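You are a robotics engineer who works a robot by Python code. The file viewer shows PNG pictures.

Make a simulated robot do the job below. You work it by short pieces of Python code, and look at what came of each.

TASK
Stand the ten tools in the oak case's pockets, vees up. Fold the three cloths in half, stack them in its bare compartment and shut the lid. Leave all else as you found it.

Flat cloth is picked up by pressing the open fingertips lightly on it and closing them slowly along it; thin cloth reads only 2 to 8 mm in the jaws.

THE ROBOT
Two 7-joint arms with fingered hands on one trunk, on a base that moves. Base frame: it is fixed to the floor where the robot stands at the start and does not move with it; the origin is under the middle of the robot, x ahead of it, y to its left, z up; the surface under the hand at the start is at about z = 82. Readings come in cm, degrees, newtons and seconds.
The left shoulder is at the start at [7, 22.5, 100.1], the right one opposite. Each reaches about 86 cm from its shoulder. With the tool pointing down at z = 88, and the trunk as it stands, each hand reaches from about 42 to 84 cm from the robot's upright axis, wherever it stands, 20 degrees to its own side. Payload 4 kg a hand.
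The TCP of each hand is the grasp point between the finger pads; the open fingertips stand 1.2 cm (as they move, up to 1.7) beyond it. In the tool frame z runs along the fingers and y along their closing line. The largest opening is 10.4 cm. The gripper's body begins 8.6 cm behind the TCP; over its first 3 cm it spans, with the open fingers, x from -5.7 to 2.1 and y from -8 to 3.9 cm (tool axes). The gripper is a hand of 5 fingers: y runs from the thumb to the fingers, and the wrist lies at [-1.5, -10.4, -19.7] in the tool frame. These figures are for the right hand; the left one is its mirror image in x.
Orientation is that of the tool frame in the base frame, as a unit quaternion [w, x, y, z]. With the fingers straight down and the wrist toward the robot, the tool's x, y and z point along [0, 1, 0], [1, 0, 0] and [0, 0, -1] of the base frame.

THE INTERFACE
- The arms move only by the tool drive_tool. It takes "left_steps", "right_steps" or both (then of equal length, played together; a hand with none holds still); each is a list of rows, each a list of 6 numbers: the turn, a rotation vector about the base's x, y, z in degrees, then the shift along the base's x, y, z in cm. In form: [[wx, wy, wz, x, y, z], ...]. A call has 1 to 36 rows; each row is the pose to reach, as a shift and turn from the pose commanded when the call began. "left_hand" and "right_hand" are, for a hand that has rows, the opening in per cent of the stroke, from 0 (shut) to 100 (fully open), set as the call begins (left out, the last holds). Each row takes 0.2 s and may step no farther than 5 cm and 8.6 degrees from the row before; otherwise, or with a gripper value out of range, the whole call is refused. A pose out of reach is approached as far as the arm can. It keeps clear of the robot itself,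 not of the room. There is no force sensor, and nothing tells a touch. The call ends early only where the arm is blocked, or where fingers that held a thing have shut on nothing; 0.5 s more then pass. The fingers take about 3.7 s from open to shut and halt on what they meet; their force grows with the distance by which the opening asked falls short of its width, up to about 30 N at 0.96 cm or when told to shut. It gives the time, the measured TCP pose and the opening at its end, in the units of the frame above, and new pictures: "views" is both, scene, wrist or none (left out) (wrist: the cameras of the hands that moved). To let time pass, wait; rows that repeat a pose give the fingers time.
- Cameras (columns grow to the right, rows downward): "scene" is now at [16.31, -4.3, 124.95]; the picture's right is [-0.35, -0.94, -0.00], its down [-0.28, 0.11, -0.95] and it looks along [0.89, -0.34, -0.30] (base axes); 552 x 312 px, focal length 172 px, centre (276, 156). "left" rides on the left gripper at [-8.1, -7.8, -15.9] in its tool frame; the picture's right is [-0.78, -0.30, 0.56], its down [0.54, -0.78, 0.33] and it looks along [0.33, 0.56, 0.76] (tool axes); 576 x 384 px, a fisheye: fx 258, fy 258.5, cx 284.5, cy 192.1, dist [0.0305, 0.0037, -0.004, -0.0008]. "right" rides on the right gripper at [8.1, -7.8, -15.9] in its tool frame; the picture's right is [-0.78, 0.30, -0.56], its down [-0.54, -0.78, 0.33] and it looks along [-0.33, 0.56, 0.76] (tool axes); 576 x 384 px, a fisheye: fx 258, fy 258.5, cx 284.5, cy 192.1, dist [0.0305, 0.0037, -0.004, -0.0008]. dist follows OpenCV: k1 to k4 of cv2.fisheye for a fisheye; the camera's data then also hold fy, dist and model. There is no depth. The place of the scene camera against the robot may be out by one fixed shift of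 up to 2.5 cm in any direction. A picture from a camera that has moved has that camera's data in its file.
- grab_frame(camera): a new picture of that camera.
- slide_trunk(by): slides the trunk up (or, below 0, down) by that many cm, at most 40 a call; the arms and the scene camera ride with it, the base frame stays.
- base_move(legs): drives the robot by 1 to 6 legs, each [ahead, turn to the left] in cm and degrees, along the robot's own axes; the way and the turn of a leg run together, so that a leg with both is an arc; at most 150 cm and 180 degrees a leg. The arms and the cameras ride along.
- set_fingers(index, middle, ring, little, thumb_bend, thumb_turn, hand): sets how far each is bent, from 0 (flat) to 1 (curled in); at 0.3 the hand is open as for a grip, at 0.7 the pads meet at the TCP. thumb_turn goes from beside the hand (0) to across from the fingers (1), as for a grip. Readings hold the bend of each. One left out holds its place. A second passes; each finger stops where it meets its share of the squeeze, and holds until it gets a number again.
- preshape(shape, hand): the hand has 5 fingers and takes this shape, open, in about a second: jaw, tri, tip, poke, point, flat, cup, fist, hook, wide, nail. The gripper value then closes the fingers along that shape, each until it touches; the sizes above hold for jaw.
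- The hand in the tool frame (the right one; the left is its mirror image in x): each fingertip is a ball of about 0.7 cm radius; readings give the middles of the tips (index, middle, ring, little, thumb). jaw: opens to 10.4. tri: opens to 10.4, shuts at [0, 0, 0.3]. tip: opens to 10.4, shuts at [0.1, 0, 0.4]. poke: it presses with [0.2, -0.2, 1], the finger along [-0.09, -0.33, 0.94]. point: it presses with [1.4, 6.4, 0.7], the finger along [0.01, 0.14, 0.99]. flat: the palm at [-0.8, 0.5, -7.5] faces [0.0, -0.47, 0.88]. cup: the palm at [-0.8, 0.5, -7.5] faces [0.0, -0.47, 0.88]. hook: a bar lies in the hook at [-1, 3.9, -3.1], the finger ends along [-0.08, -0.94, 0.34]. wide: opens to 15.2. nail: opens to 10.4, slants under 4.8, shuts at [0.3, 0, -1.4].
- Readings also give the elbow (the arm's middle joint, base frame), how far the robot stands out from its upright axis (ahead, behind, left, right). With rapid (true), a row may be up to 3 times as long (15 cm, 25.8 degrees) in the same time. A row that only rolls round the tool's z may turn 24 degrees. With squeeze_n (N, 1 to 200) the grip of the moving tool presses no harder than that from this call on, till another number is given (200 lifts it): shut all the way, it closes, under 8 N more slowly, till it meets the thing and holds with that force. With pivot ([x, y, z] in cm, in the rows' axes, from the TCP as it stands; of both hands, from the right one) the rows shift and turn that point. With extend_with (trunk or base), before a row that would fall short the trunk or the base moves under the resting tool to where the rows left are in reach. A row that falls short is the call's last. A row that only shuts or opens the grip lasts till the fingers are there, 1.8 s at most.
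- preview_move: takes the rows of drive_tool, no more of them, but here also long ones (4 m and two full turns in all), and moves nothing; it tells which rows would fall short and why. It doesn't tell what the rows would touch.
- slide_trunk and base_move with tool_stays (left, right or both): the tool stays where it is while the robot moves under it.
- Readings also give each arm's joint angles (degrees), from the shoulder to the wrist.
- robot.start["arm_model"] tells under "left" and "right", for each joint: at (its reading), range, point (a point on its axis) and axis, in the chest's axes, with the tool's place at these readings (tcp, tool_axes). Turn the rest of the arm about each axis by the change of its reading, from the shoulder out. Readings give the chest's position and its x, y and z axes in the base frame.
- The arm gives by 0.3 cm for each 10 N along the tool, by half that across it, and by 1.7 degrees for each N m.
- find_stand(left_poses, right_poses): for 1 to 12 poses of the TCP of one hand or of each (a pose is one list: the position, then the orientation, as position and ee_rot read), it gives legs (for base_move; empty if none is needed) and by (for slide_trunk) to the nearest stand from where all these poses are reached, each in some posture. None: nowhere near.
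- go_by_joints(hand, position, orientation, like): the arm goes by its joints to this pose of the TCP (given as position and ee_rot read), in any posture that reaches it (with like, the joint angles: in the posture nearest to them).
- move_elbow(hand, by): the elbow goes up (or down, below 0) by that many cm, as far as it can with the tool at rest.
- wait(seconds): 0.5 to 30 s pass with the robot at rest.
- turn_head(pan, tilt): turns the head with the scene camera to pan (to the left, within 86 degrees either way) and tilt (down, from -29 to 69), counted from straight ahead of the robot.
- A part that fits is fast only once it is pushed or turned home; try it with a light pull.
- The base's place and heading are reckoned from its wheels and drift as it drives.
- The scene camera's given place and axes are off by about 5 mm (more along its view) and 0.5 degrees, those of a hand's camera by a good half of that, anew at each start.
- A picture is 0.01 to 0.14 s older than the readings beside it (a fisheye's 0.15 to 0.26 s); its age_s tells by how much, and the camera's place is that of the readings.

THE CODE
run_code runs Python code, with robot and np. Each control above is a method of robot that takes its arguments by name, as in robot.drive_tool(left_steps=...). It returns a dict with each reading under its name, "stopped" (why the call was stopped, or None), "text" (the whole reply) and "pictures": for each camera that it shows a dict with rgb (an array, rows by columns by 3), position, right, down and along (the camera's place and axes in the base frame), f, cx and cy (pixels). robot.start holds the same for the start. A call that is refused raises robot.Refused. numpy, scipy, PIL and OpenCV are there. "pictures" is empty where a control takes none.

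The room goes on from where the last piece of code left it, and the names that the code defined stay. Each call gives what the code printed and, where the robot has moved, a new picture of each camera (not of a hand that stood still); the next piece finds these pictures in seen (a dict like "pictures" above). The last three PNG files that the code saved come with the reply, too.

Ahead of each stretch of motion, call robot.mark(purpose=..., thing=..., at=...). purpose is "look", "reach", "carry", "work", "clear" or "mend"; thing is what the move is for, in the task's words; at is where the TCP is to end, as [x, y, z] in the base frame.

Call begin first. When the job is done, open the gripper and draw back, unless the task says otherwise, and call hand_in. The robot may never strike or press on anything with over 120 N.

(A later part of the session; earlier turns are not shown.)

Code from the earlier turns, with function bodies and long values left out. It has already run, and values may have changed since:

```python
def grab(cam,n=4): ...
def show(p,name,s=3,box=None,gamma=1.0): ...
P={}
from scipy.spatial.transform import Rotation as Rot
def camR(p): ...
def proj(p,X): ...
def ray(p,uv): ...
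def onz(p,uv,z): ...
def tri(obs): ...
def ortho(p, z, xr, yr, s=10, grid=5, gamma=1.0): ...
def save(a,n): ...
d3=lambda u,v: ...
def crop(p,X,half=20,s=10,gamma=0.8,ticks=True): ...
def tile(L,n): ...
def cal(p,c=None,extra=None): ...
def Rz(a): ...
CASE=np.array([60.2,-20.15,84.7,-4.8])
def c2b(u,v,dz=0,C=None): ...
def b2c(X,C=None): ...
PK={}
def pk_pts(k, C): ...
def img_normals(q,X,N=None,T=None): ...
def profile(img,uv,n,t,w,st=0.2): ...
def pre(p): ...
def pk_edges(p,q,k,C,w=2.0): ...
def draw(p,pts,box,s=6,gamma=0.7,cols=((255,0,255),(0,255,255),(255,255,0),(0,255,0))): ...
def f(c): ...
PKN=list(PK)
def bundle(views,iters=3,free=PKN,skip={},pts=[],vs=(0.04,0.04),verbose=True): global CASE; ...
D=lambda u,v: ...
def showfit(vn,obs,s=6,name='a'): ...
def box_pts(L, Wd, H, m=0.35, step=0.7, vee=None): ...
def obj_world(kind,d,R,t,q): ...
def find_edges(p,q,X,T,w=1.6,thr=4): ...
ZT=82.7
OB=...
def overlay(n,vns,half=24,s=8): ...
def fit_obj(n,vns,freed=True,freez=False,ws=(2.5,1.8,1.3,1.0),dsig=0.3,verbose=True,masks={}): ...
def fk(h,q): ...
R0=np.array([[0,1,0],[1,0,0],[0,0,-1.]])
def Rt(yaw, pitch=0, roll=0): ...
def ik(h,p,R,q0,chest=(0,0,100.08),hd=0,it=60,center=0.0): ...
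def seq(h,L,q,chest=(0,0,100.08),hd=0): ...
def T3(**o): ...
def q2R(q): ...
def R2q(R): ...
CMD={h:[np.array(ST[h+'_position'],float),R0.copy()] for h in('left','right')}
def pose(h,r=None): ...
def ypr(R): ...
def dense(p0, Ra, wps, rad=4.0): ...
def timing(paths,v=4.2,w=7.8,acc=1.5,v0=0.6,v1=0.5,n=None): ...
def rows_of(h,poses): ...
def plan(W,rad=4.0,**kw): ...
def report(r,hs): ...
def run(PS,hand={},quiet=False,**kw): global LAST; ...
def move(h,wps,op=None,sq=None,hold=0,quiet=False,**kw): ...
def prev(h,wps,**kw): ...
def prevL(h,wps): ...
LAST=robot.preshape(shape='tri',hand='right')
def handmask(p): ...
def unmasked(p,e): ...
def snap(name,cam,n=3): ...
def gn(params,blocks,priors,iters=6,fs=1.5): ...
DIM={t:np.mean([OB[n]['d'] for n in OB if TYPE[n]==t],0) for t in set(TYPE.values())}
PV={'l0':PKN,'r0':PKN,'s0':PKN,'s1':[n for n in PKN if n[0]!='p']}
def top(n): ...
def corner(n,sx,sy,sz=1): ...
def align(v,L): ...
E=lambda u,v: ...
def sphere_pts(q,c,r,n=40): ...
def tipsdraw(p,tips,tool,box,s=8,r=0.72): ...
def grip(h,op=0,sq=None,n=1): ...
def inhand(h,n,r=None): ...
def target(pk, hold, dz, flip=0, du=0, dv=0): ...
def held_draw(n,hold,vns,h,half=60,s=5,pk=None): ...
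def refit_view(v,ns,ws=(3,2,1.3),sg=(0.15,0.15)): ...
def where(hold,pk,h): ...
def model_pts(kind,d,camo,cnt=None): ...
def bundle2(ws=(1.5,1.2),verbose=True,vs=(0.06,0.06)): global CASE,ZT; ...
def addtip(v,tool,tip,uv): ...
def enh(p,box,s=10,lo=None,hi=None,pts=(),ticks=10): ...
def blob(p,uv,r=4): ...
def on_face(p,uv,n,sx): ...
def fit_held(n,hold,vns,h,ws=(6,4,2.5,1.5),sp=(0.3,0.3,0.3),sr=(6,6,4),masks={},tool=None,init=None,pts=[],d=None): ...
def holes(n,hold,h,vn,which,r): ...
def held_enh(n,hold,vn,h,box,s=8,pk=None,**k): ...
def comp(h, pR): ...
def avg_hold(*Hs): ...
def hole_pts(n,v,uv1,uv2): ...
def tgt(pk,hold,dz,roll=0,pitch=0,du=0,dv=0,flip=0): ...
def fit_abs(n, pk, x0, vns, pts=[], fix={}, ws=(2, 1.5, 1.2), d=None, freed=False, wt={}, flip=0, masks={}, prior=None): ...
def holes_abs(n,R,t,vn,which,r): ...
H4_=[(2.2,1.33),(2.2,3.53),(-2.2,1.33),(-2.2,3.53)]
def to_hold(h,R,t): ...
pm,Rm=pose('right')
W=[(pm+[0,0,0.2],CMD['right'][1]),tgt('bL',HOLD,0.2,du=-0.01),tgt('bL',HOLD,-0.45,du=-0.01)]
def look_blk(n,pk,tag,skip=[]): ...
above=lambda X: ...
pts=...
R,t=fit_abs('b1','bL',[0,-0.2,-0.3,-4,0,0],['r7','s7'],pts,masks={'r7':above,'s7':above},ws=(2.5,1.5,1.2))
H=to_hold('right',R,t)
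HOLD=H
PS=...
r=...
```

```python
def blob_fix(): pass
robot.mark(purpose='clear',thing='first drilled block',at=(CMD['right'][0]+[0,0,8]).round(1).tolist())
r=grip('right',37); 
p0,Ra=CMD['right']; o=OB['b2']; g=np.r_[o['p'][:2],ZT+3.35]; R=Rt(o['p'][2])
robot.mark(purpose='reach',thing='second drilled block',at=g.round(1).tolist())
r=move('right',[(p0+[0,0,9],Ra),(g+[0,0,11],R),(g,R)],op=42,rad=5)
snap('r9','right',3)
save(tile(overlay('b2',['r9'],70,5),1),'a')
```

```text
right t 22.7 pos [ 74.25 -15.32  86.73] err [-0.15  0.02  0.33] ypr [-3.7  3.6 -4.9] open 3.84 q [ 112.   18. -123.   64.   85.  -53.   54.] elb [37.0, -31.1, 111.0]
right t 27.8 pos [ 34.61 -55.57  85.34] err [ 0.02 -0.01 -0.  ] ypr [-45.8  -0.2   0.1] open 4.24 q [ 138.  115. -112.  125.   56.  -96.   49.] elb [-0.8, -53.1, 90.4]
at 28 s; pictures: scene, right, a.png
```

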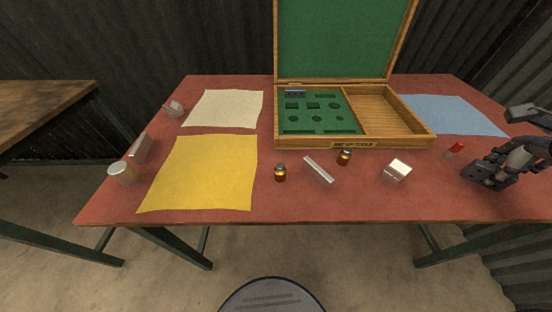

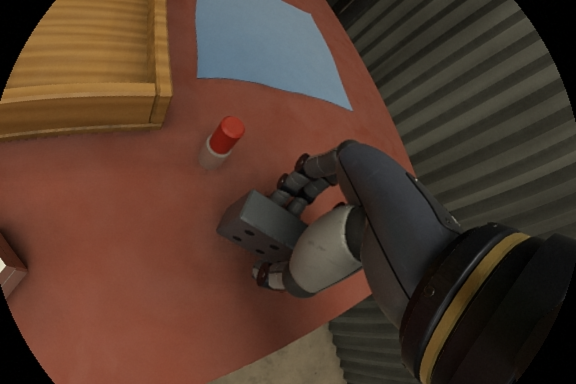

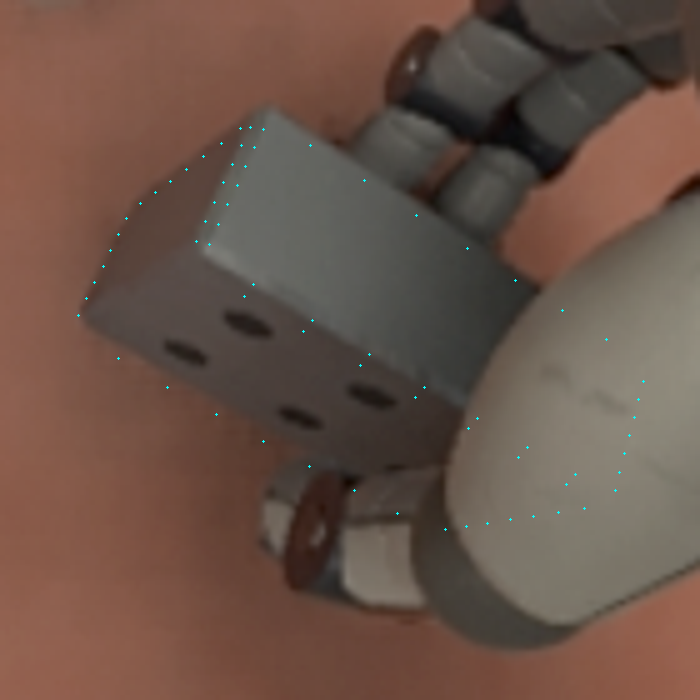

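```python
r=grip('right',0,sq=14); print(r['right_fingertips'])
t,R=pose('right'); HOLD=(np.array([0,0,t[2]-ZT]),R0.T@np.eye(3))
hp,hR=tgt('bR',HOLD,0.8)
robot.mark(purpose='carry',thing='second drilled block',at=tgt('bR',HOLD,-1.8)[0].round(1).tolist())
p0,Ra=CMD['right']
r=move('right',[(p0+[0,0,11],Ra),(np.r_[hp[:2],96],hR),(hp,hR)],rad=5); print(r['right_fingertips'])
snap('r10','right',4); snap('s10','scene',4)
refit_view('r10',['vL','vR','cyl','jR','jL']); refit_view('s10',['vL','vR','cyl','jL','jR','red'],ws=(2,1.3))
u,v=proj(cal(P['s10']),hp-[0,0,1]).astype(int)
save(np.hstack([held_enh('b2',HOLD,'r10','right',(195,175,315,275),7,'bR',lo=20,hi=110),held_enh('b2',HOLD,'s10','right',(u-25,v-25,u+25,v+25),14,'bR',lo=20,hi=160)]),'a')
```

```text
right t 29.5 pos [ 34.66 -55.6   85.33] err [ 0.07 -0.04 -0.01] ypr [-45.8  -0.1   0. ] open 1.94 q [ 138.  115. -112.  125.   56.  -96.   49.] elb [-0.8, -53.1, 90.4]
[[0.82, 1.66, 0.4], [-0.91, 1.7, 0.37], [-2.61, -0.63, -6.1], [-3.58, -0.7, -6.69], [0.07, -1.81, 0.25]]
right t 34.3 pos [ 73.35 -26.89  89.08] err [0.   0.04 0.07] ypr [-4.6  0.1 -0.2] open 1.81 q [ 109.   34. -109.   63.   86.  -58.   37.] elb [34.1, -39.5, 108.5]
[[0.82, 1.66, 0.4], [-0.89, 1.68, 0.47], [-2.47, -0.46, -6.68], [-3.74, -0.49, -7.0], [-0.11, -1.83, 0.33]]
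r10 extra [ 0.    0.07  0.17  0.06  0.19 -0.02] n 82 med 0.44
s10 extra [-0.01  0.08 -0.07  0.06  0.04 -0.01] n 120 med 0.19
at 34 s; pictures: scene, right, a.png
```

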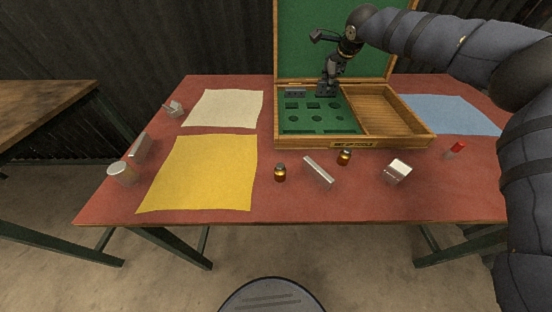

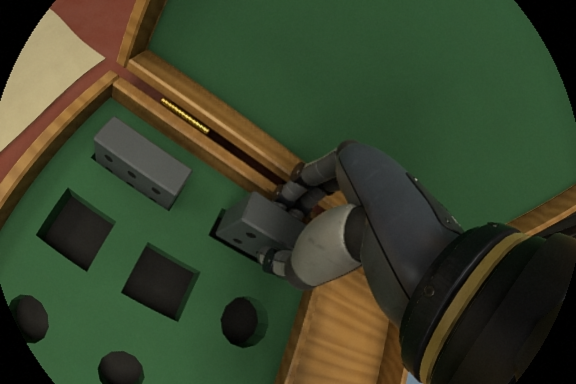

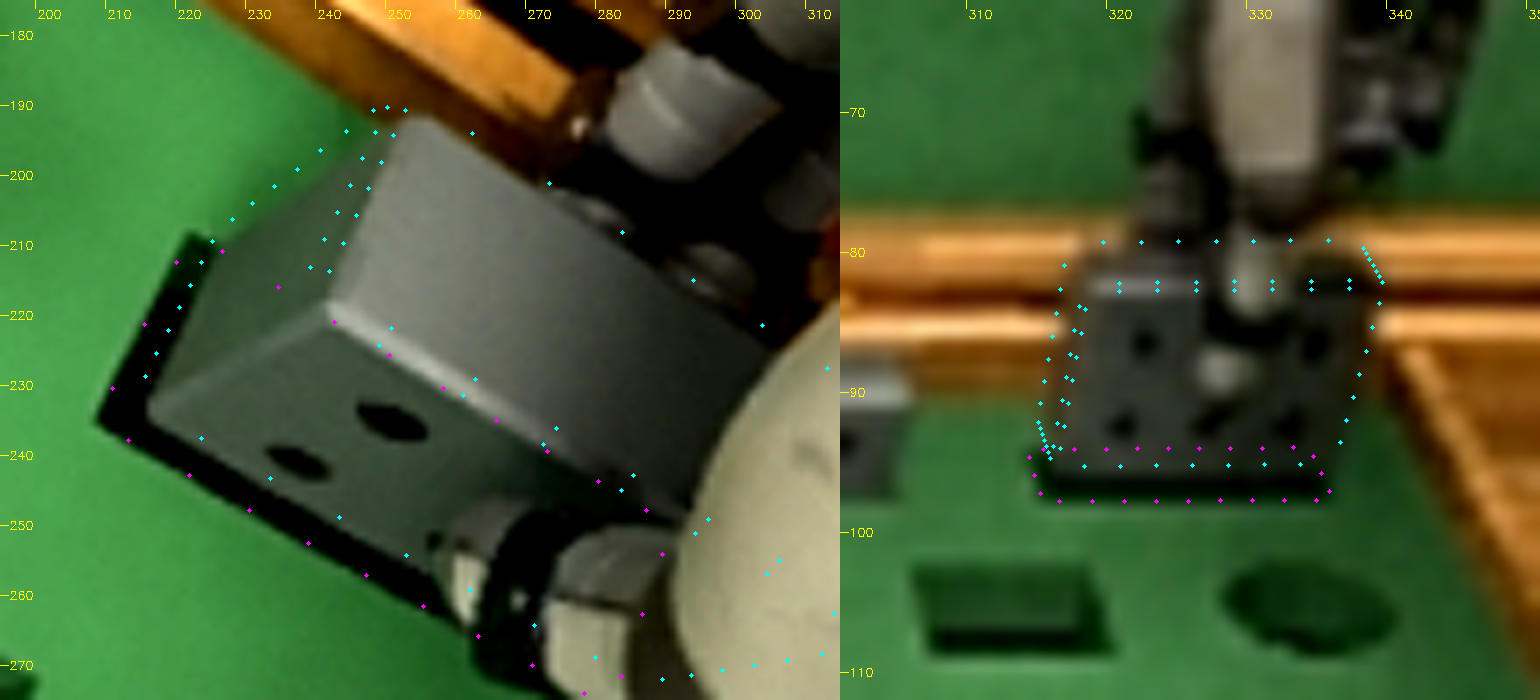

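```python
PV['r6']=['vL','vR','cyl','jL']; PV['r10']=['vL','vR','cyl','jR','jL']; PV['r5']=['vL','vR','cyl','bR','jL']
keepd=DIM['blk'].copy()
bundle2(ws=(1.5,1.2))
print({n:PK[n].round(2).tolist() for n in PKN})
for v in['r10','r6']:
    p=P[v]; q=cal(p)
    for k in PV[v]:
        X,N=pk_pts(PK[k],CASE); e,nn,ok=pk_edges(p,q,PK[k],CASE,2.0); ok&=unmasked(p,e); print(v,k,[float(np.round(x,1)) for x in ((e-proj(q,X))*nn).sum(1)[ok]])
q=cal(P['r10']); save(enh(P['r10'],(0,170,290,384),5,lo=10,hi=110,pts=[np.vstack([proj(q,pk_pts(PK[k],CASE)[0]) for k in PKN])],ticks=0),'a')
```

```text
med 0.24 CASE [ 59.87 -20.35  84.91  -4.68] [0.06 0.05 0.08 0.11] ZT 82.03
left [ 0.36  0.04 -0.08  0.03 -0.05  0.07]
right [ 0.2   0.4  -0.13 -0.14  0.14  0.11]
scene [ 0.54 -2.55 -0.52  0.3   0.1  -0.1 ]
{'par': [1.37, 9.39, 3.67], 'blk': [2.47, 7.43, 4.89], 'jack': [2.88, 5.13, 1.73, 2.99], 'cyl': [4.02, 5.4], 'red': [2.19, 5.26, 1.87, 2.6], 'vee': [4.07, 4.36, 4.18, 0.6]}
{'b1': [34.55, -45.71, 73.03], 'b2': [34.61, -55.57, -45.84], 'parR': [39.41, -15.54, -58.86], 'parL': [52.29, 31.27, -86.58], 'vR': [37.72, -34.7, 31.19], 'vL': [70.67, 27.99, 51.14], 'j1': [39.97, -6.5, -0.0], 'j2': [43.53, -23.81, -0.0], 'red': [42.79, -53.66, 0.0], 'cyl': [42.49, 30.64, -0.0]}
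{'l0': [0.03, -0.03, -0.0, -0.01, -0.01, 0.0], 'r0': [0.0, 0.02, -0.07, 0.0, 0.04, 0.02], 'r1': [0.12, -0.02, -0.13, 0.03, -0.12, -0.02], 'r10': [-0.03, 0.04, 0.11, 0.0, -0.0, -0.01], 'r2': [0.01, -0.05, 0.05, -0.02, 0.02, -0.01], 'r3': [-0.07, 0.0, 0.09, -0.04, 0.05, -0.0], 'r5': [0.01, 0.05, 0.01, 0.0, 0.02, 0.01], 'r6': [-0.01, -0.01, -0.08, 0.02, -0.01, 0.01], 's0': [-0.04, -0.07, 0.12, -0.03, -0.01, -0.01], 's1': [0.04, 0.07, -0.12, 0.05, 0.02, 0.0]}
{'bL': [13.99, 6.01, 2.71, 7.72], 'bR': [13.99, -5.49, 2.75, 7.73], 'vL': [7.48, 7.49, 4.27, 4.67], 'vR': [7.48, 0.0, 4.27, 4.66], 'cyl': [7.49, -7.49, 4.3], 'jL': [0.0, 7.48, 3.24], 'jR': [-0.0, 0.0, 3.24], 'red': [-0.0, -7.5, 2.38], 'pL': [-6.52, 6.27, 1.62, 9.61], 'pR': [-6.51, -5.82, 1.6, 9.58]}
r10 vL [-0.2, -0.0, -0.1, -0.1, -0.0, -0.2, -0.1, -0.0, -0.1, -0.0, 0.1, 0.0, -0.0, 0.2, 0.1, -0.1, -0.1, -0.1, -0.1, -0.1]
r10 vR [-0.1, -0.0, -0.0, -0.2, -0.1, -0.1, -0.0, -0.1, -0.1, 0.1, -0.2, -0.0, -0.0, 0.0, -0.2, -0.1, -0.0, -0.1, -0.1, -0.1]
r10 cyl [0.1, -0.3, 0.1, 0.1, -0.4, 0.1, -0.5, -0.1, -0.0, -0.4, 0.1, -0.6, -0.1, -0.3, -0.7, 0.1, -0.1, -0.3, 0.1, -0.6]
r10 jR [0.2, -0.4, -0.0, 0.0, -0.5, -0.1, -0.6, -0.4, -0.5, -0.1, -0.1, -0.5]
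r10 jL [0.2, -0.3, 0.1, -0.2, -0.7, -1.0, -0.2, -0.7, -0.1, 0.1, -0.2]
r6 vL [0.1, -0.0, 0.1, -0.0, 0.0, 0.1, 0.1, -0.2, 0.0, 0.1, -0.2, 0.1, -0.1, -0.0, -0.1, 0.2, 0.1, 0.0, 0.2, -0.1]
r6 vR [-0.1, 0.0, -0.0, -0.0, -0.0, 0.2, 0.1, -0.1, -0.2, -0.0, 0.2, 0.1, 0.1, 0.2, -0.1, -0.0, -0.0, -0.0, 0.0, 0.0]
r6 cyl [0.0, -0.1, -0.0, 0.1, -0.2, 0.1, -0.2, 0.1, 0.1, -0.3, 0.2, -0.1, 0.0, 0.1, -0.0, 0.0, 0.2, 0.1, 0.0, -0.1]
r6 jL []
at 34 s; pictures: a.png
```

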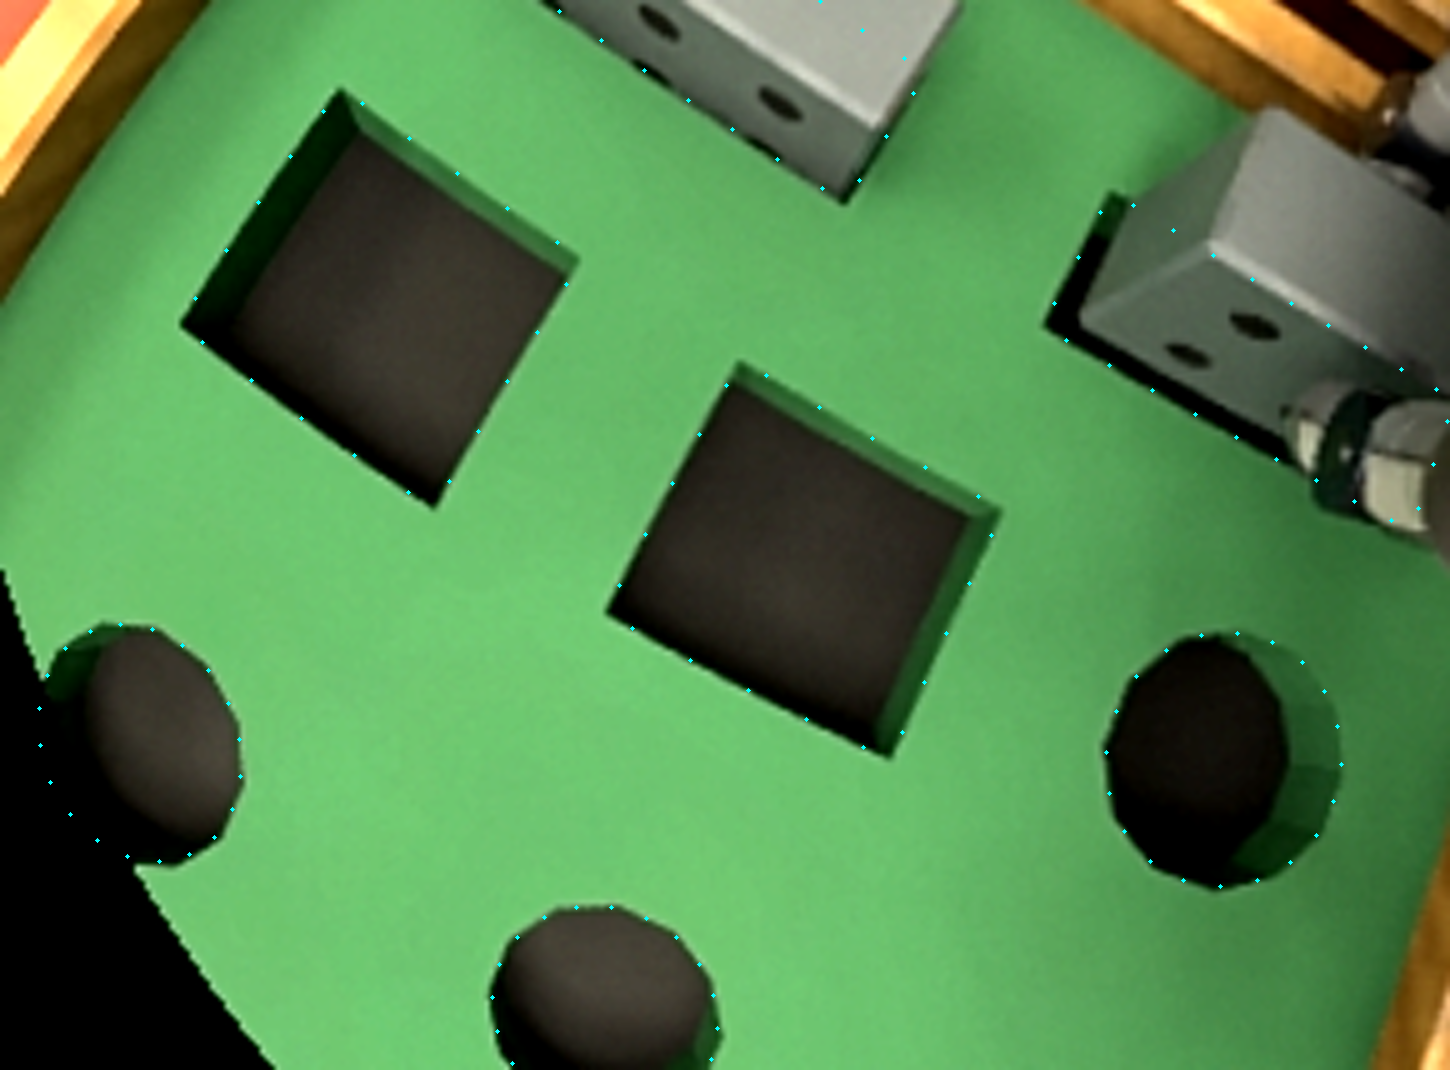

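```python
for k in('bL','bR'): PK[k][2:]=[2.78,7.78]
for k in('pL','pR'): PK[k][2:]=[1.68,9.68]
PK['red'][2]=2.46
DIM['blk']=np.array([2.49,7.5,4.91]); OB['b1']['d']=list(DIM['blk']); OB['b2']['d']=list(DIM['blk'])
refit_view('s10',['vL','vR','cyl','jL','jR','red'],ws=(2,1.3))
p=P['r10']; q=cal(p); X,N=pk_pts(PK['bR'],CASE); e,nn,ok=pk_edges(p,q,PK['bR'],CASE,2.0); ok&=unmasked(p,e); print([(b2c(x)[:2]-PK['bR'][:2]).round(1).tolist()+[float(np.round(((ee-proj(q,x))@n_),1))] for x,ee,n_,k in zip(X,e,nn,ok) if k])
pts=hole_pts('b2','r10',(237.5,241),(251,235))
R,t=fit_abs('b2','bR',[0,0,0.7,0,3,0],['r10','s10'],pts,ws=(4,2.5,1.5))
pts+=holes_abs('b2',R,t,'s10',H4_,2)
def x_of(R,t,pk,flip=0): return np.r_[b2c(t)-np.r_[PK[pk][:2],0],Rot.from_matrix(Rz(-CASE[3])@R@Rz(-flip)).as_euler('xyz',degrees=True)]
R,t=fit_abs('b2','bR',x_of(R,t,'bR'),['r10','s10'],pts); HOLD=to_hold('right',R,t)
u,v=proj(cal(P['s10']),t+[0,0,2]).astype(int)
save(np.hstack([held_enh('b2',HOLD,'r10','right',(195,175,315,275),7,'bR',lo=20,hi=110),held_enh('b2',HOLD,'s10','right',(u-25,v-25,u+25,v+25),14,'bR',lo=20,hi=160)]),'a')
```

```text
s10 extra [-0.02  0.09 -0.06  0.06  0.04 -0.  ] n 120 med 0.26
[[-1.4, -0.9, 0.2], [-1.4, 0.0, 0.3], [-1.4, 0.9, 0.1], [-1.4, 1.7, 0.3], [-1.4, 2.6, 0.4], [-1.4, 3.4, 0.2], [1.4, 3.4, -0.4], [-0.9, 3.9, -0.1], [0.0, 3.9, 0.2], [0.9, 3.9, -0.2]]
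u,v,dz [-0.04 -0.1   0.58] r,p,y [1.4 1.4 1.1] d [2.49 7.5  4.91] cost 27.2 [[1.3, -2.8], [-0.2, -0.0]]
u,v,dz [-0.08 -0.08  0.68] r,p,y [1.4 1.3 1. ] d [2.49 7.5  4.91] cost 28.2 [[1.3, -2.8], [-0.1, 0.0], [0.2, 0.1], [-0.1, 0.0], [0.2, 0.2], [0.3, 0.2]]
at 34 s; pictures: a.png
```

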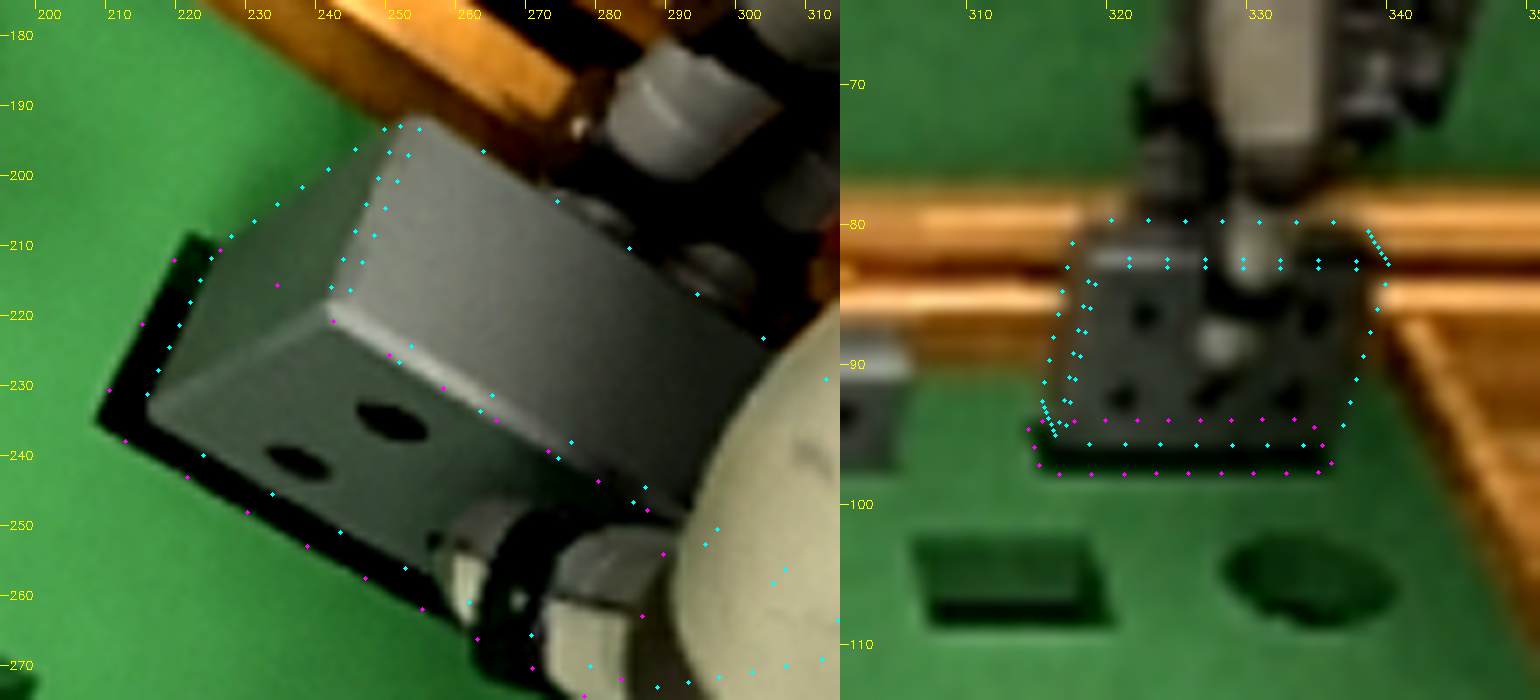

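```python
R,t=fit_abs('b2','bR',x_of(R,t,'bR'),['r10','s10'],pts[1:]); HOLD=to_hold('right',R,t)
def insert(h,pk,hold,path,final=-1.85,flip=0,du=0,dv=0,tol=0.17):
    pm,Rm=pose(h); pc,Rc=CMD[h]; cp=lambda pR:(pR[0]+(pc-pm),pR[1]@Rm.T@Rc)
    PS=[cp(tgt(pk,hold,dz,ro,pi,du=du+a,dv=dv+b,flip=flip)) for dz,ro,pi,a,b in path]
    e0=(pm-pc)[2]; r=run({h:PS}); e=pose(h)[0][2]-CMD[h][0][2]-e0
    if e>tol: print('NOT IN',round(e,2)); return False
    if final is not None:
        r=move(h,[cp(tgt(pk,hold,final,du=du,dv=dv,flip=flip))],v=0.5); print('end err',round(pose(h)[0][2]-CMD[h][0][2]-e0,2))
    return True
ok=insert('right','bR',HOLD,[(0.65,-2,0,0,-0.1),(0.45,-4.5,0,0,-0.12),(0.2,-4.5,0,0,-0.12),(-0.05,-4.5,0,0,-0.08),(-0.22,-4.5,0,0,0.05),(-0.45,-3.5,0,0,0.05),(-0.75,-1.5,0,0,0.02),(-1.0,0,0,0,0)],du=0.02)
snap('r11','right',3); refit_view('r11',['vL','vR','cyl','jR'])
save(held_enh('b2',HOLD,'r11','right',(195,175,315,275),7,'bR',lo=20,hi=110),'a')
```

```text
u,v,dz [-0.06 -0.08  0.68] r,p,y [1.3 1.1 1. ] d [2.49 7.5  4.91] cost 16.8 [[-0.1, -0.0], [0.2, 0.1], [-0.1, 0.0], [0.3, 0.1], [0.3, 0.2]]
right t 36.4 pos [ 73.37 -26.74  87.38] err [-0.    0.03  0.06] ypr [-5.5  1.3 -1.3] open 1.81 q [ 108.   35. -110.   66.   82.  -57.   42.] elb [34.1, -39.7, 108.0]
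right t 37.3 pos [ 73.35 -26.76  86.56] err [-0.02  0.01  0.09] ypr [-5.5  1.4 -1.4] open 1.81 q [ 107.   35. -110.   66.   81.  -56.   42.] elb [34.2, -39.8, 107.6]
end err 0.01
r11 extra [ 0.05  0.04 -0.05  0.02  0.1  -0.02] n 68 med 0.23
at 37 s; pictures: scene, right, a.png
```

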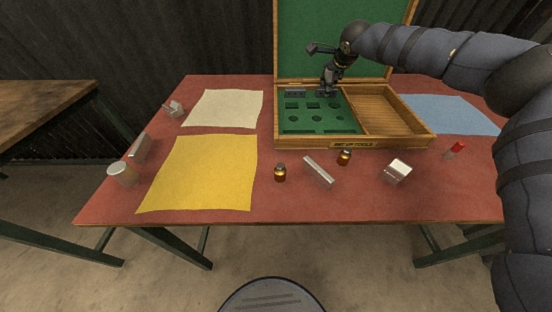

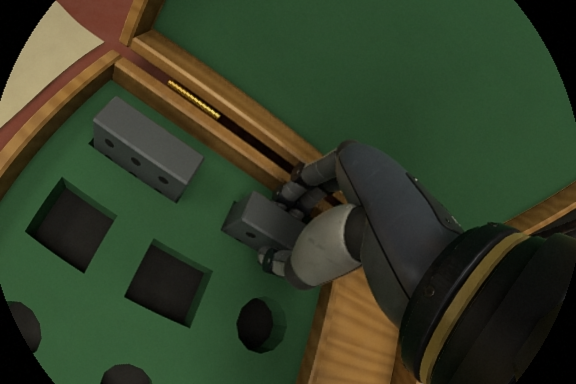

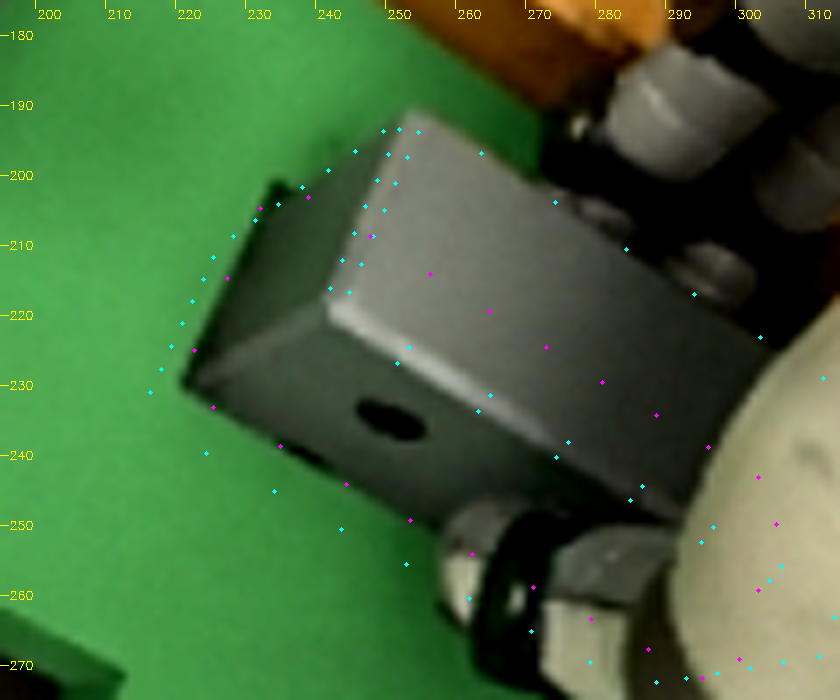

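```python
robot.mark(purpose='clear',thing='second drilled block',at=(CMD['right'][0]+[0,0,8]).round(1).tolist())
r=grip('right',31)
p0,Ra=CMD['right']; o=OB['cyl']; g=np.r_[o['p'][:2],ZT+4.15]; R=Rt(80)
W=[(p0+[0,0,7],Ra)]
W2=[(p0+[0,0,8],Ra),((52,0,94),Rt(40)),(g+[0,0,7],R)]
prev('right',W2,rad=6)
```

```text
right t 39.0 pos [ 73.24 -26.71  86.66] err [-0.13  0.06  0.19] ypr [-5.5  1.4 -1.4] open 3.09 q [ 107.   35. -110.   66.   81.  -56.   42.] elb [34.2, -39.8, 107.6]
20 every row is in reach
right fingertips at the last pose, as now bent (base frame): [[42.0, 33.2, 92.7], [43.7, 32.7, 92.9], [44.8, 29.5, 98.9], [45.9, 29.2, 99.4], [42.0, 28.2, 92.9]]
at 39 s; pictures: scene, right
```

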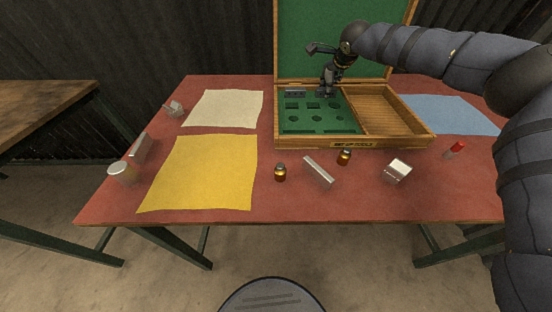

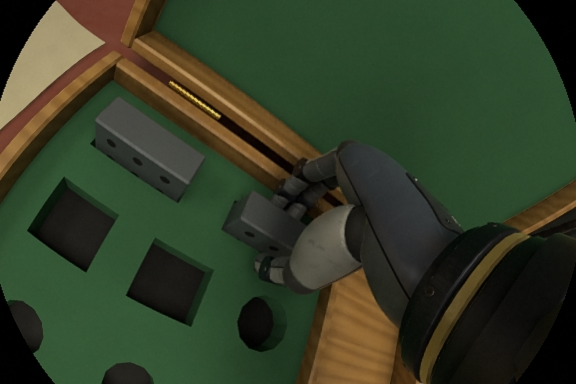

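```python
def depart_and_go(h,up,wps,op,rad=6,k=None,**kw):
    # one smooth path; the fingers open only once they are clear
    p0,Ra=CMD[h]; ps=plan({h:[(p0+[0,0,up],Ra)]+wps},rad=rad,**kw)[h]
    k=k or next(i for i,(p,R) in enumerate(ps) if p[2]>p0[2]+3.5)+1
    run({h:ps[:k]},quiet=True); return k,ps[k:]
k,rest=depart_and_go('right',8,W2[1:],60)
robot.mark(purpose='reach',thing='steel cylinder',at=g.round(1).tolist())
r=move('right',[(CMD['right'][0]+[-1,1,2.5],CMD['right'][1])]+W2[1:],op=62,rad=6)
snap('r12','right',3)
save(tile(overlay('cyl',['r12'],60,5)+overlay('parL',['r12'],60,5)+overlay('vL',['r12'],60,5),3),'a')
```

```text
right t 45.2 pos [42.53 30.6  93.16] err [ 0.04 -0.04 -0.02] ypr [80.1 -0.1 -0. ] open 6.5 q [108. -18. -87.  63. 104. -58.   3.] elb [36.2, -10.2, 109.5]
at 45 s; pictures: scene, right, a.png
```

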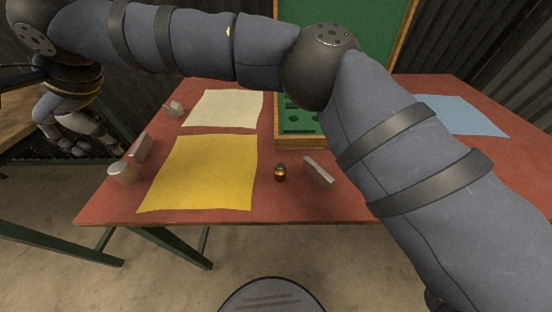

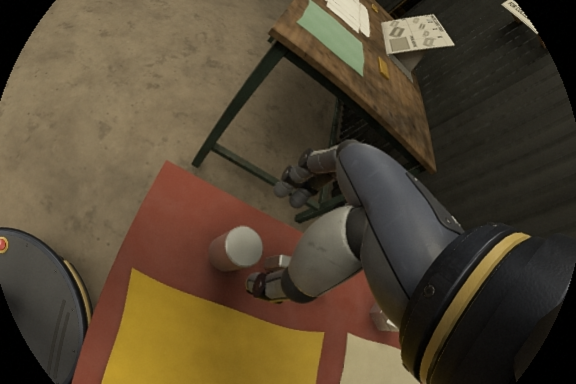

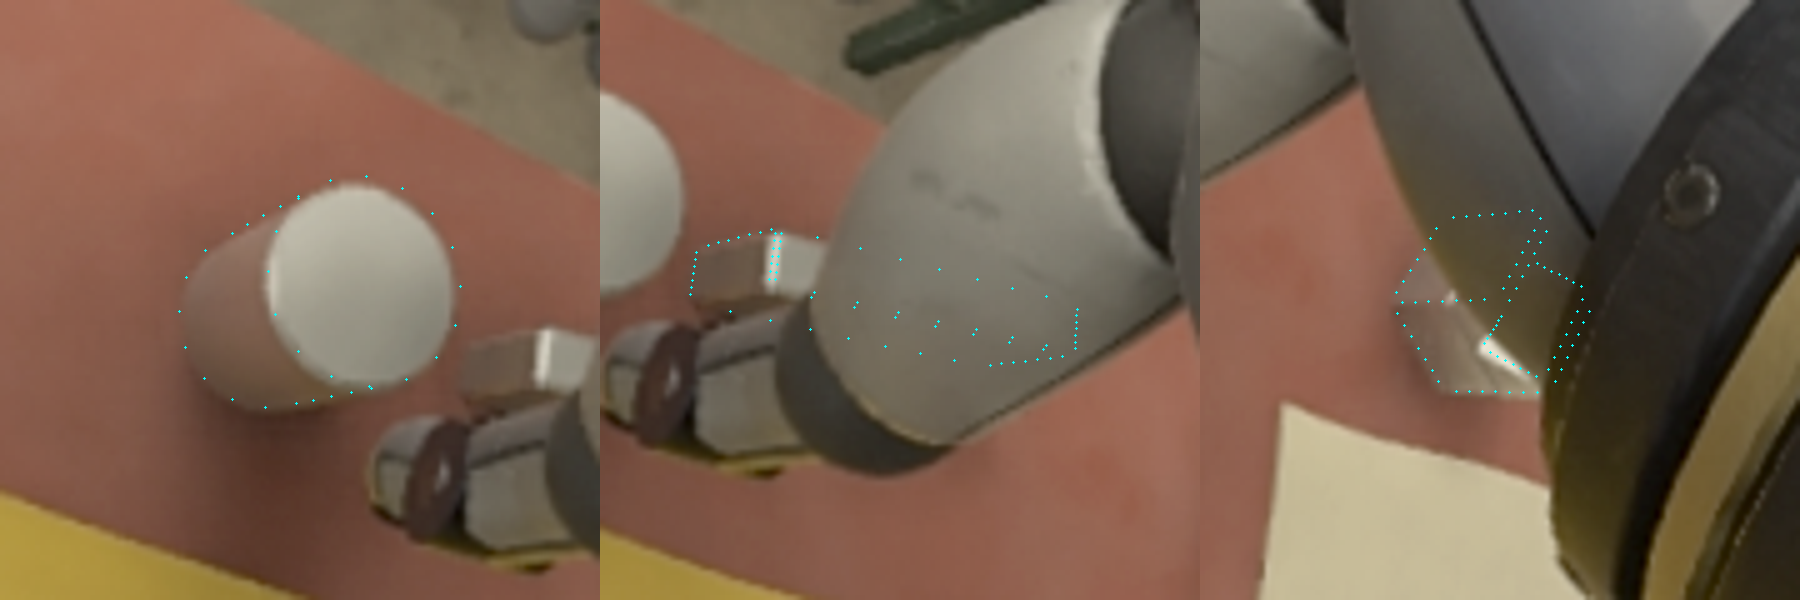

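```python
fit_obj('cyl',['r12','s1'],ws=(2.5,1.8,1.3),dsig=0.2,masks={'r12':lambda e:unmasked(P['r12'],e)})
o=OB['cyl']; g=np.r_[o['p'][:2],ZT+4.05]; R=Rt(80)
move('right',[(g+[0,0,3],R),(g,R)],v=3)
r=grip('right',0,sq=14); print(r['right_fingertips'])
t,R=pose('right'); HOLD=(np.array([0,0,t[2]-ZT]),R0.T@np.eye(3))
hp,hR=tgt('cyl',HOLD,0.8,flip=10)
robot.mark(purpose='carry',thing='steel cylinder',at=tgt('cyl',HOLD,-1.8,flip=10)[0].round(1).tolist())
p0,Ra=CMD['right']
r=move('right',[(p0+[0,0,8],Ra),((52,0,95),Rt(42)),(np.r_[hp[:2],95],hR),(hp,hR)],rad=5); print(r['right_fingertips'])
snap('r13','right',4); snap('s13','scene',4)
refit_view('r13',['vL','vR','red','jR','jL']); refit_view('s13',['vL','vR','jL','jR','red'],ws=(2,1.3))
def both(n,hold,h,rv,sv,pk,box=(200,170,320,280),lo=20,hi=150):
    t,R=pose(h); u,v=proj(cal(P[sv]),t+R@hold[0]+[0,0,2]).astype(int)
    if h=='left': box=(569-box[2],box[1],569-box[0],box[3])
    save(np.hstack([held_enh(n,hold,rv,h,box,7,pk,lo=lo,hi=hi),held_enh(n,hold,sv,h,(u-27,v-27,u+28,v+28),14,pk,lo=lo,hi=180)]),'a')
both('cyl',HOLD,'right','r13','s13','cyl')
```

```text
cyl [42.42 30.47 -0.   82.03  3.89  5.4 ] med 0.72 n [np.int64(29), np.int64(33)]
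right t 46.5 pos [42.44 30.44 86.1 ] err [ 0.02 -0.03  0.02] ypr [80.1 -0.1 -0. ] open 6.5 q [102. -17. -93.  68. 100. -51.   6.] elb [37.2, -10.7, 106.4]
right t 48.8 pos [42.45 30.51 86.08] err [ 0.03  0.04 -0.  ] ypr [80.1 -0.1 -0. ] open 3.27 q [102. -17. -93.  68. 100. -51.   6.] elb [37.2, -10.7, 106.4]
[[0.81, 2.33, 0.39], [-0.9, 2.53, 0.37], [-2.52, -0.7, -6.09], [-3.6, -0.65, -6.62], [-0.01, -2.29, 0.25]]
right t 53.9 pos [ 66.69 -28.39  89.77] err [-0.04  0.04  0.01] ypr [ 5.4 -0.2  0.2] open 3.2 q [ 112.   48. -108.   82.   87.  -59.   32.] elb [29.1, -45.6, 108.4]
[[0.81, 2.33, 0.39], [-0.83, 2.39, 0.33], [-2.5, -0.37, -6.62], [-3.7, -0.58, -7.04], [0.08, -2.32, 0.37]]
r13 extra [ 0.06 -0.    0.09 -0.02 -0.03 -0.05] n 100 med 0.38
s13 extra [ 0.02  0.07 -0.08  0.06  0.05 -0.05] n 100 med 0.24
at 54 s; pictures: scene, right, a.png
```

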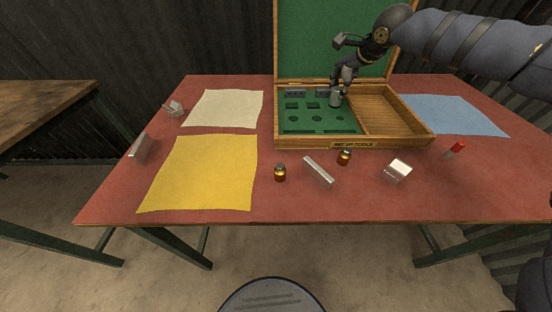

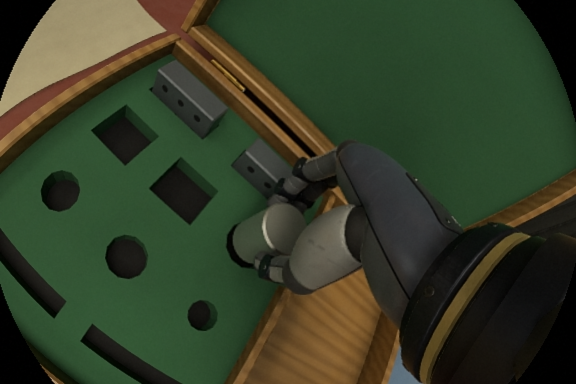

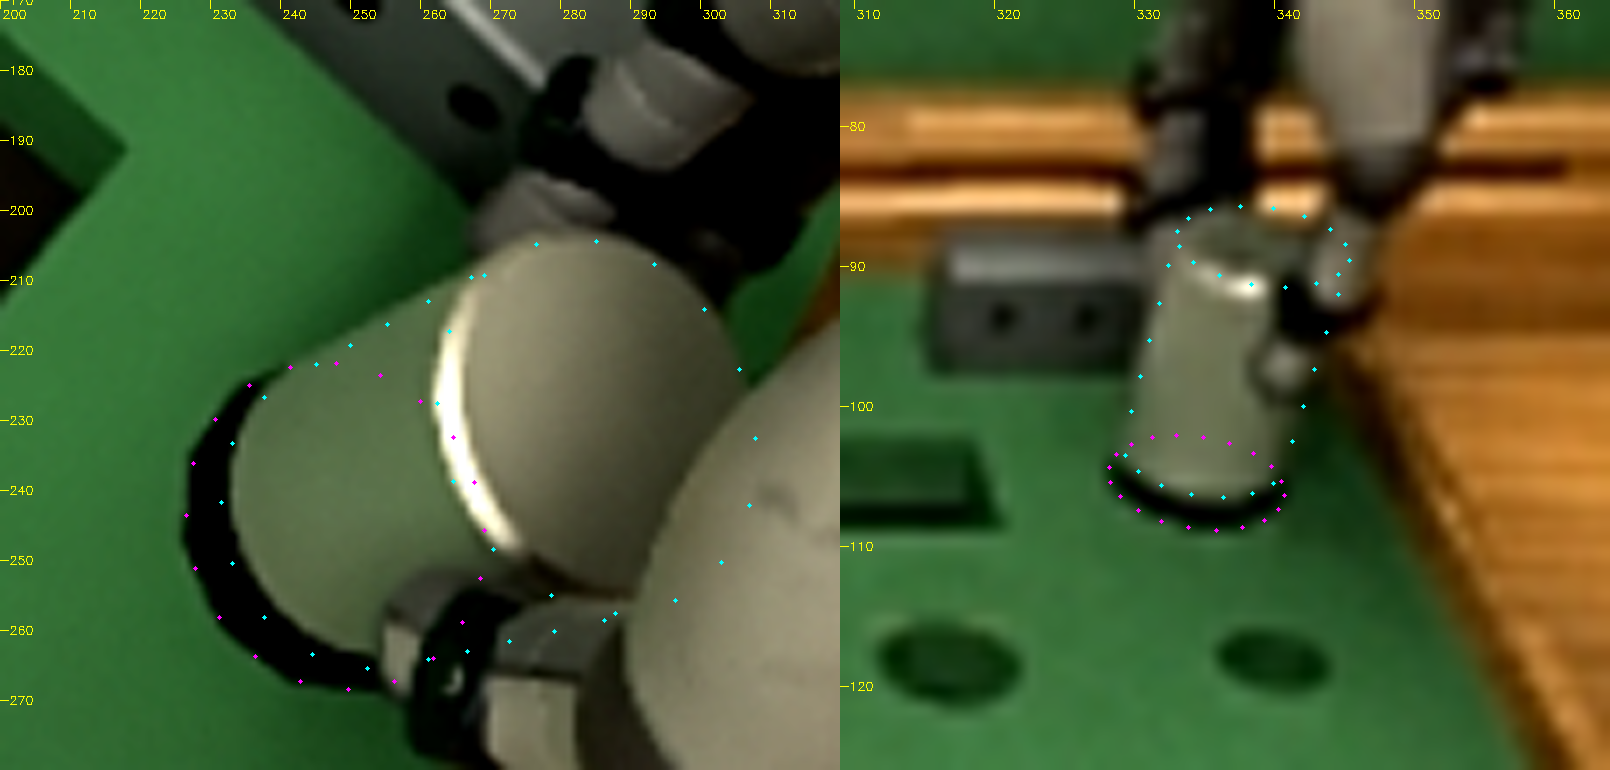

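```python
_model_box=model_pts
def model_pts(kind,d,camo,cnt=None):
    if kind in('box','vee'): return _model_box(kind,d,camo)
    if kind=='cyl': st=[(d[0]/2,0,d[1],1,1,0.13,1)]
    elif kind=='red': st=[(d[0]/2,0,d[3],0,1,0.08,1),(d[2]/2,d[3],d[1],1,0,0.08,1)]
    elif kind=='jack': st=[(d[0]/2,0,d[3],0,1,0.08,1),(d[2]/2,d[1]-0.5,d[1],1,0,0.06,0)]
    X=[];T=[];V=[]; ph=np.arctan2(camo[1],camo[0]); dist=np.hypot(camo[0],camo[1]); ez=np.array([0,0,1.])
    for r,z0,z1,top,bot,ch,side in st:
        a=ph+np.linspace(0,2*np.pi,32,endpoint=False); U=np.stack([np.cos(a),np.sin(a),0*a],1); Tn=np.cross(ez,U)
        for on,z,s in((top,z1,1),(bot,z0,-1)):
            if not on: continue
            x=U*r+ez*z; c=camo-x; c/=np.linalg.norm(c,axis=1,keepdims=True); f1=(c*U).sum(1); f2=c[:,2]*s; fc=(f1+f2)/1.414
            for off,fa in((ez*s,f1),(U,f2)):
                X.append(x-ch*off); T.append(Tn); V.append((fa*fc<0)&(np.maximum(f1,f2)>0.03))
        if side:
            al=np.arccos(min(r/dist,1))
            for sg in(-1,1):
                u=np.array([np.cos(ph+sg*al),np.sin(ph+sg*al),0]); S=np.linspace(.12,.88,8)
                X.append(u*r+ez*(z0+S*(z1-z0))[:,None]); T.append(np.tile(ez,(8,1))); V.append(np.full(8,dist>4))
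    return np.vstack(X),np.vstack(T),np.concatenate(V)
def tipmask(vn,h,extra_r=0.0):
    # points hidden from the scene camera by the thumb / fingers
    t,R=pose(h); q=cal(P[vn]); tips=np.array(LAST[h+'_fingertips'])[[0,1,4]]; segs=[(t+R@x,t+R@(x+[0,np.sign(x[1])*1.6,-4])) for x in tips]
    o=np.array(q['position'])
    def m(X):
        d=X-o; L=np.linalg.norm(d,axis=1); d=d/L[:,None]; ok=np.ones(len(X),bool)
        for A,B in segs:
            for s in np.linspace(0,1,6):
                c=A+s*(B-A); tt=(c-o)@d.T; dist=np.linalg.norm(o+d*tt[:,None]-c,axis=1); ok&=~(dist<1.0+0.3*s+extra_r)
        return ok
    return m
OB['cyl']['d']=[4.0,5.45]
mk={'s13':tipmask('s13','right')}
R,t=fit_abs('cyl','cyl',[0,0,0.7,0,0,0],['r13','s13'],ws=(3,2,1.3),masks=mk,fix={5:0},freed=True,wt={'s13':0.5})
R,t=fit_abs('cyl','cyl',x_of(R,t,'cyl'),['r13','s13'],ws=(1.5,1.2),masks=mk,fix={5:0},wt={'s13':0.5})
HOLD=to_hold('right',R,t); both('cyl',HOLD,'right','r13','s13','cyl')
```

```text
u,v,dz [0.24 0.03 0.6 ] r,p,y [-1.3 -2.8 -0. ] d [3.92 5.49] cost 4.8 []
u,v,dz [0.26 0.01 0.58] r,p,y [-0.1 -1.2  0. ] d [4.   5.45] cost 5.1 []
at 54 s; pictures: a.png
```

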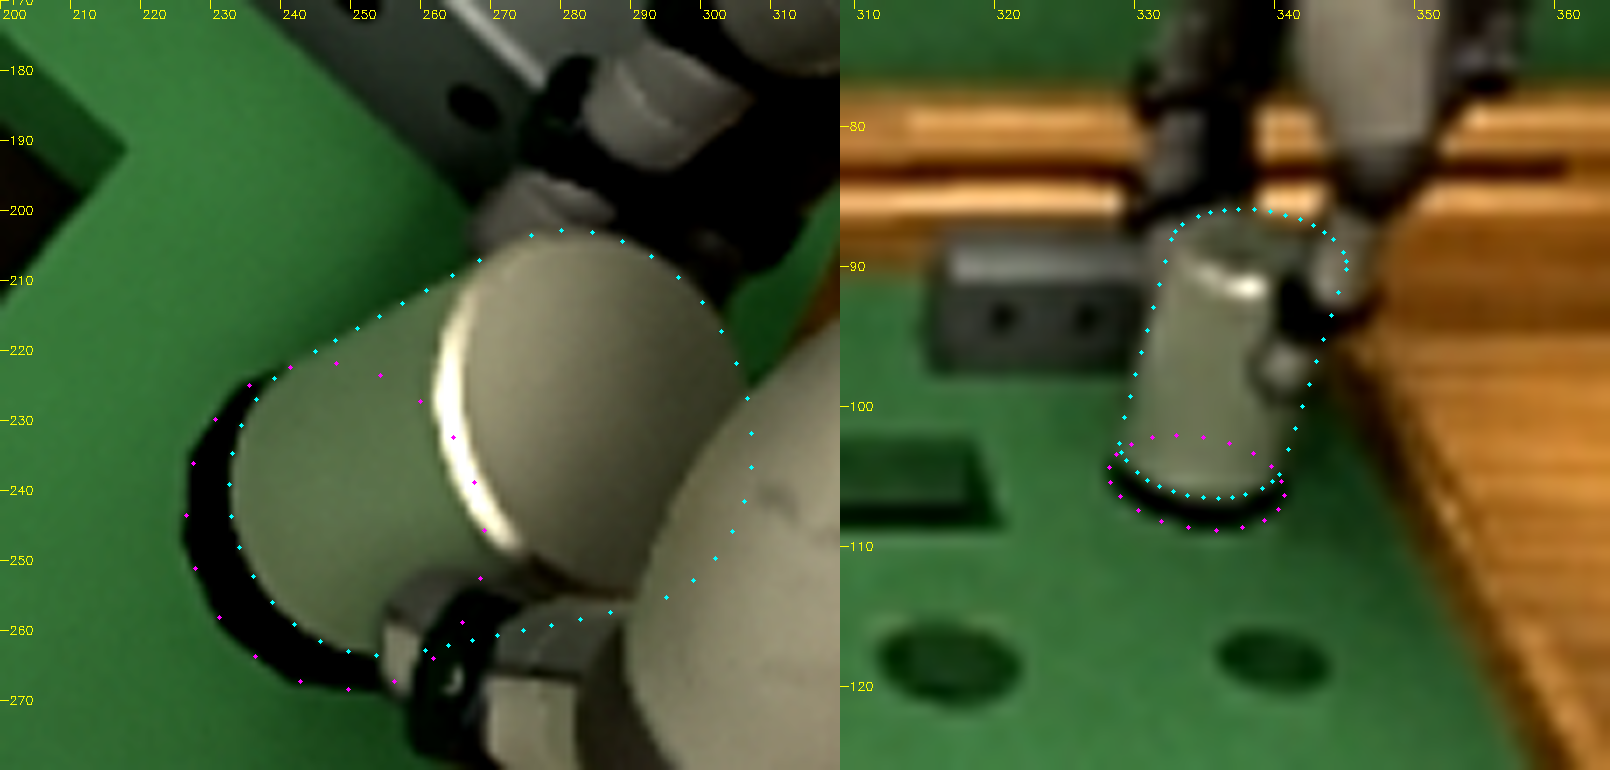

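```python
R=Rz(CASE[3])@Rot.from_euler('xy',[-0.6,-2.0],degrees=True).as_matrix(); t=c2b(PK['cyl'][0]+0.25,PK['cyl'][1]+0.02,0.59); HOLD=to_hold('right',R,t)
straight=[(0.5,0,0,0,0),(0.3,0,0,0,0),(0.1,0,0,0,0),(-0.15,0,0,0,0),(-0.45,0,0,0,0),(-0.7,0,0,0,0)]
ok=insert('right','cyl',HOLD,straight)
snap('r14','right',3); refit_view('r14',['vL','vR','red','jR'])
save(held_enh('cyl',HOLD,'r14','right',(200,170,320,280),6,'cyl',lo=20,hi=150),'a')
```

```text
right t 55.4 pos [ 66.56 -28.51  88.54] err [-0.06 -0.02  0.06] ypr [ 5.4 -1.9  0.9] open 3.17 q [ 111.   48. -108.   81.   88.  -59.   31.] elb [29.4, -45.5, 107.9]
right t 56.3 pos [ 66.56 -28.51  87.34] err [-0.06 -0.02  0.01] ypr [ 5.4 -2.1  0.9] open 3.16 q [ 110.   48. -108.   81.   87.  -58.   31.] elb [29.4, -45.6, 107.4]
end err 0.0
r14 extra [ 0.16 -0.06 -0.26 -0.14  0.03 -0.08] n 80 med 0.3
at 56 s; pictures: scene, right, a.png
```

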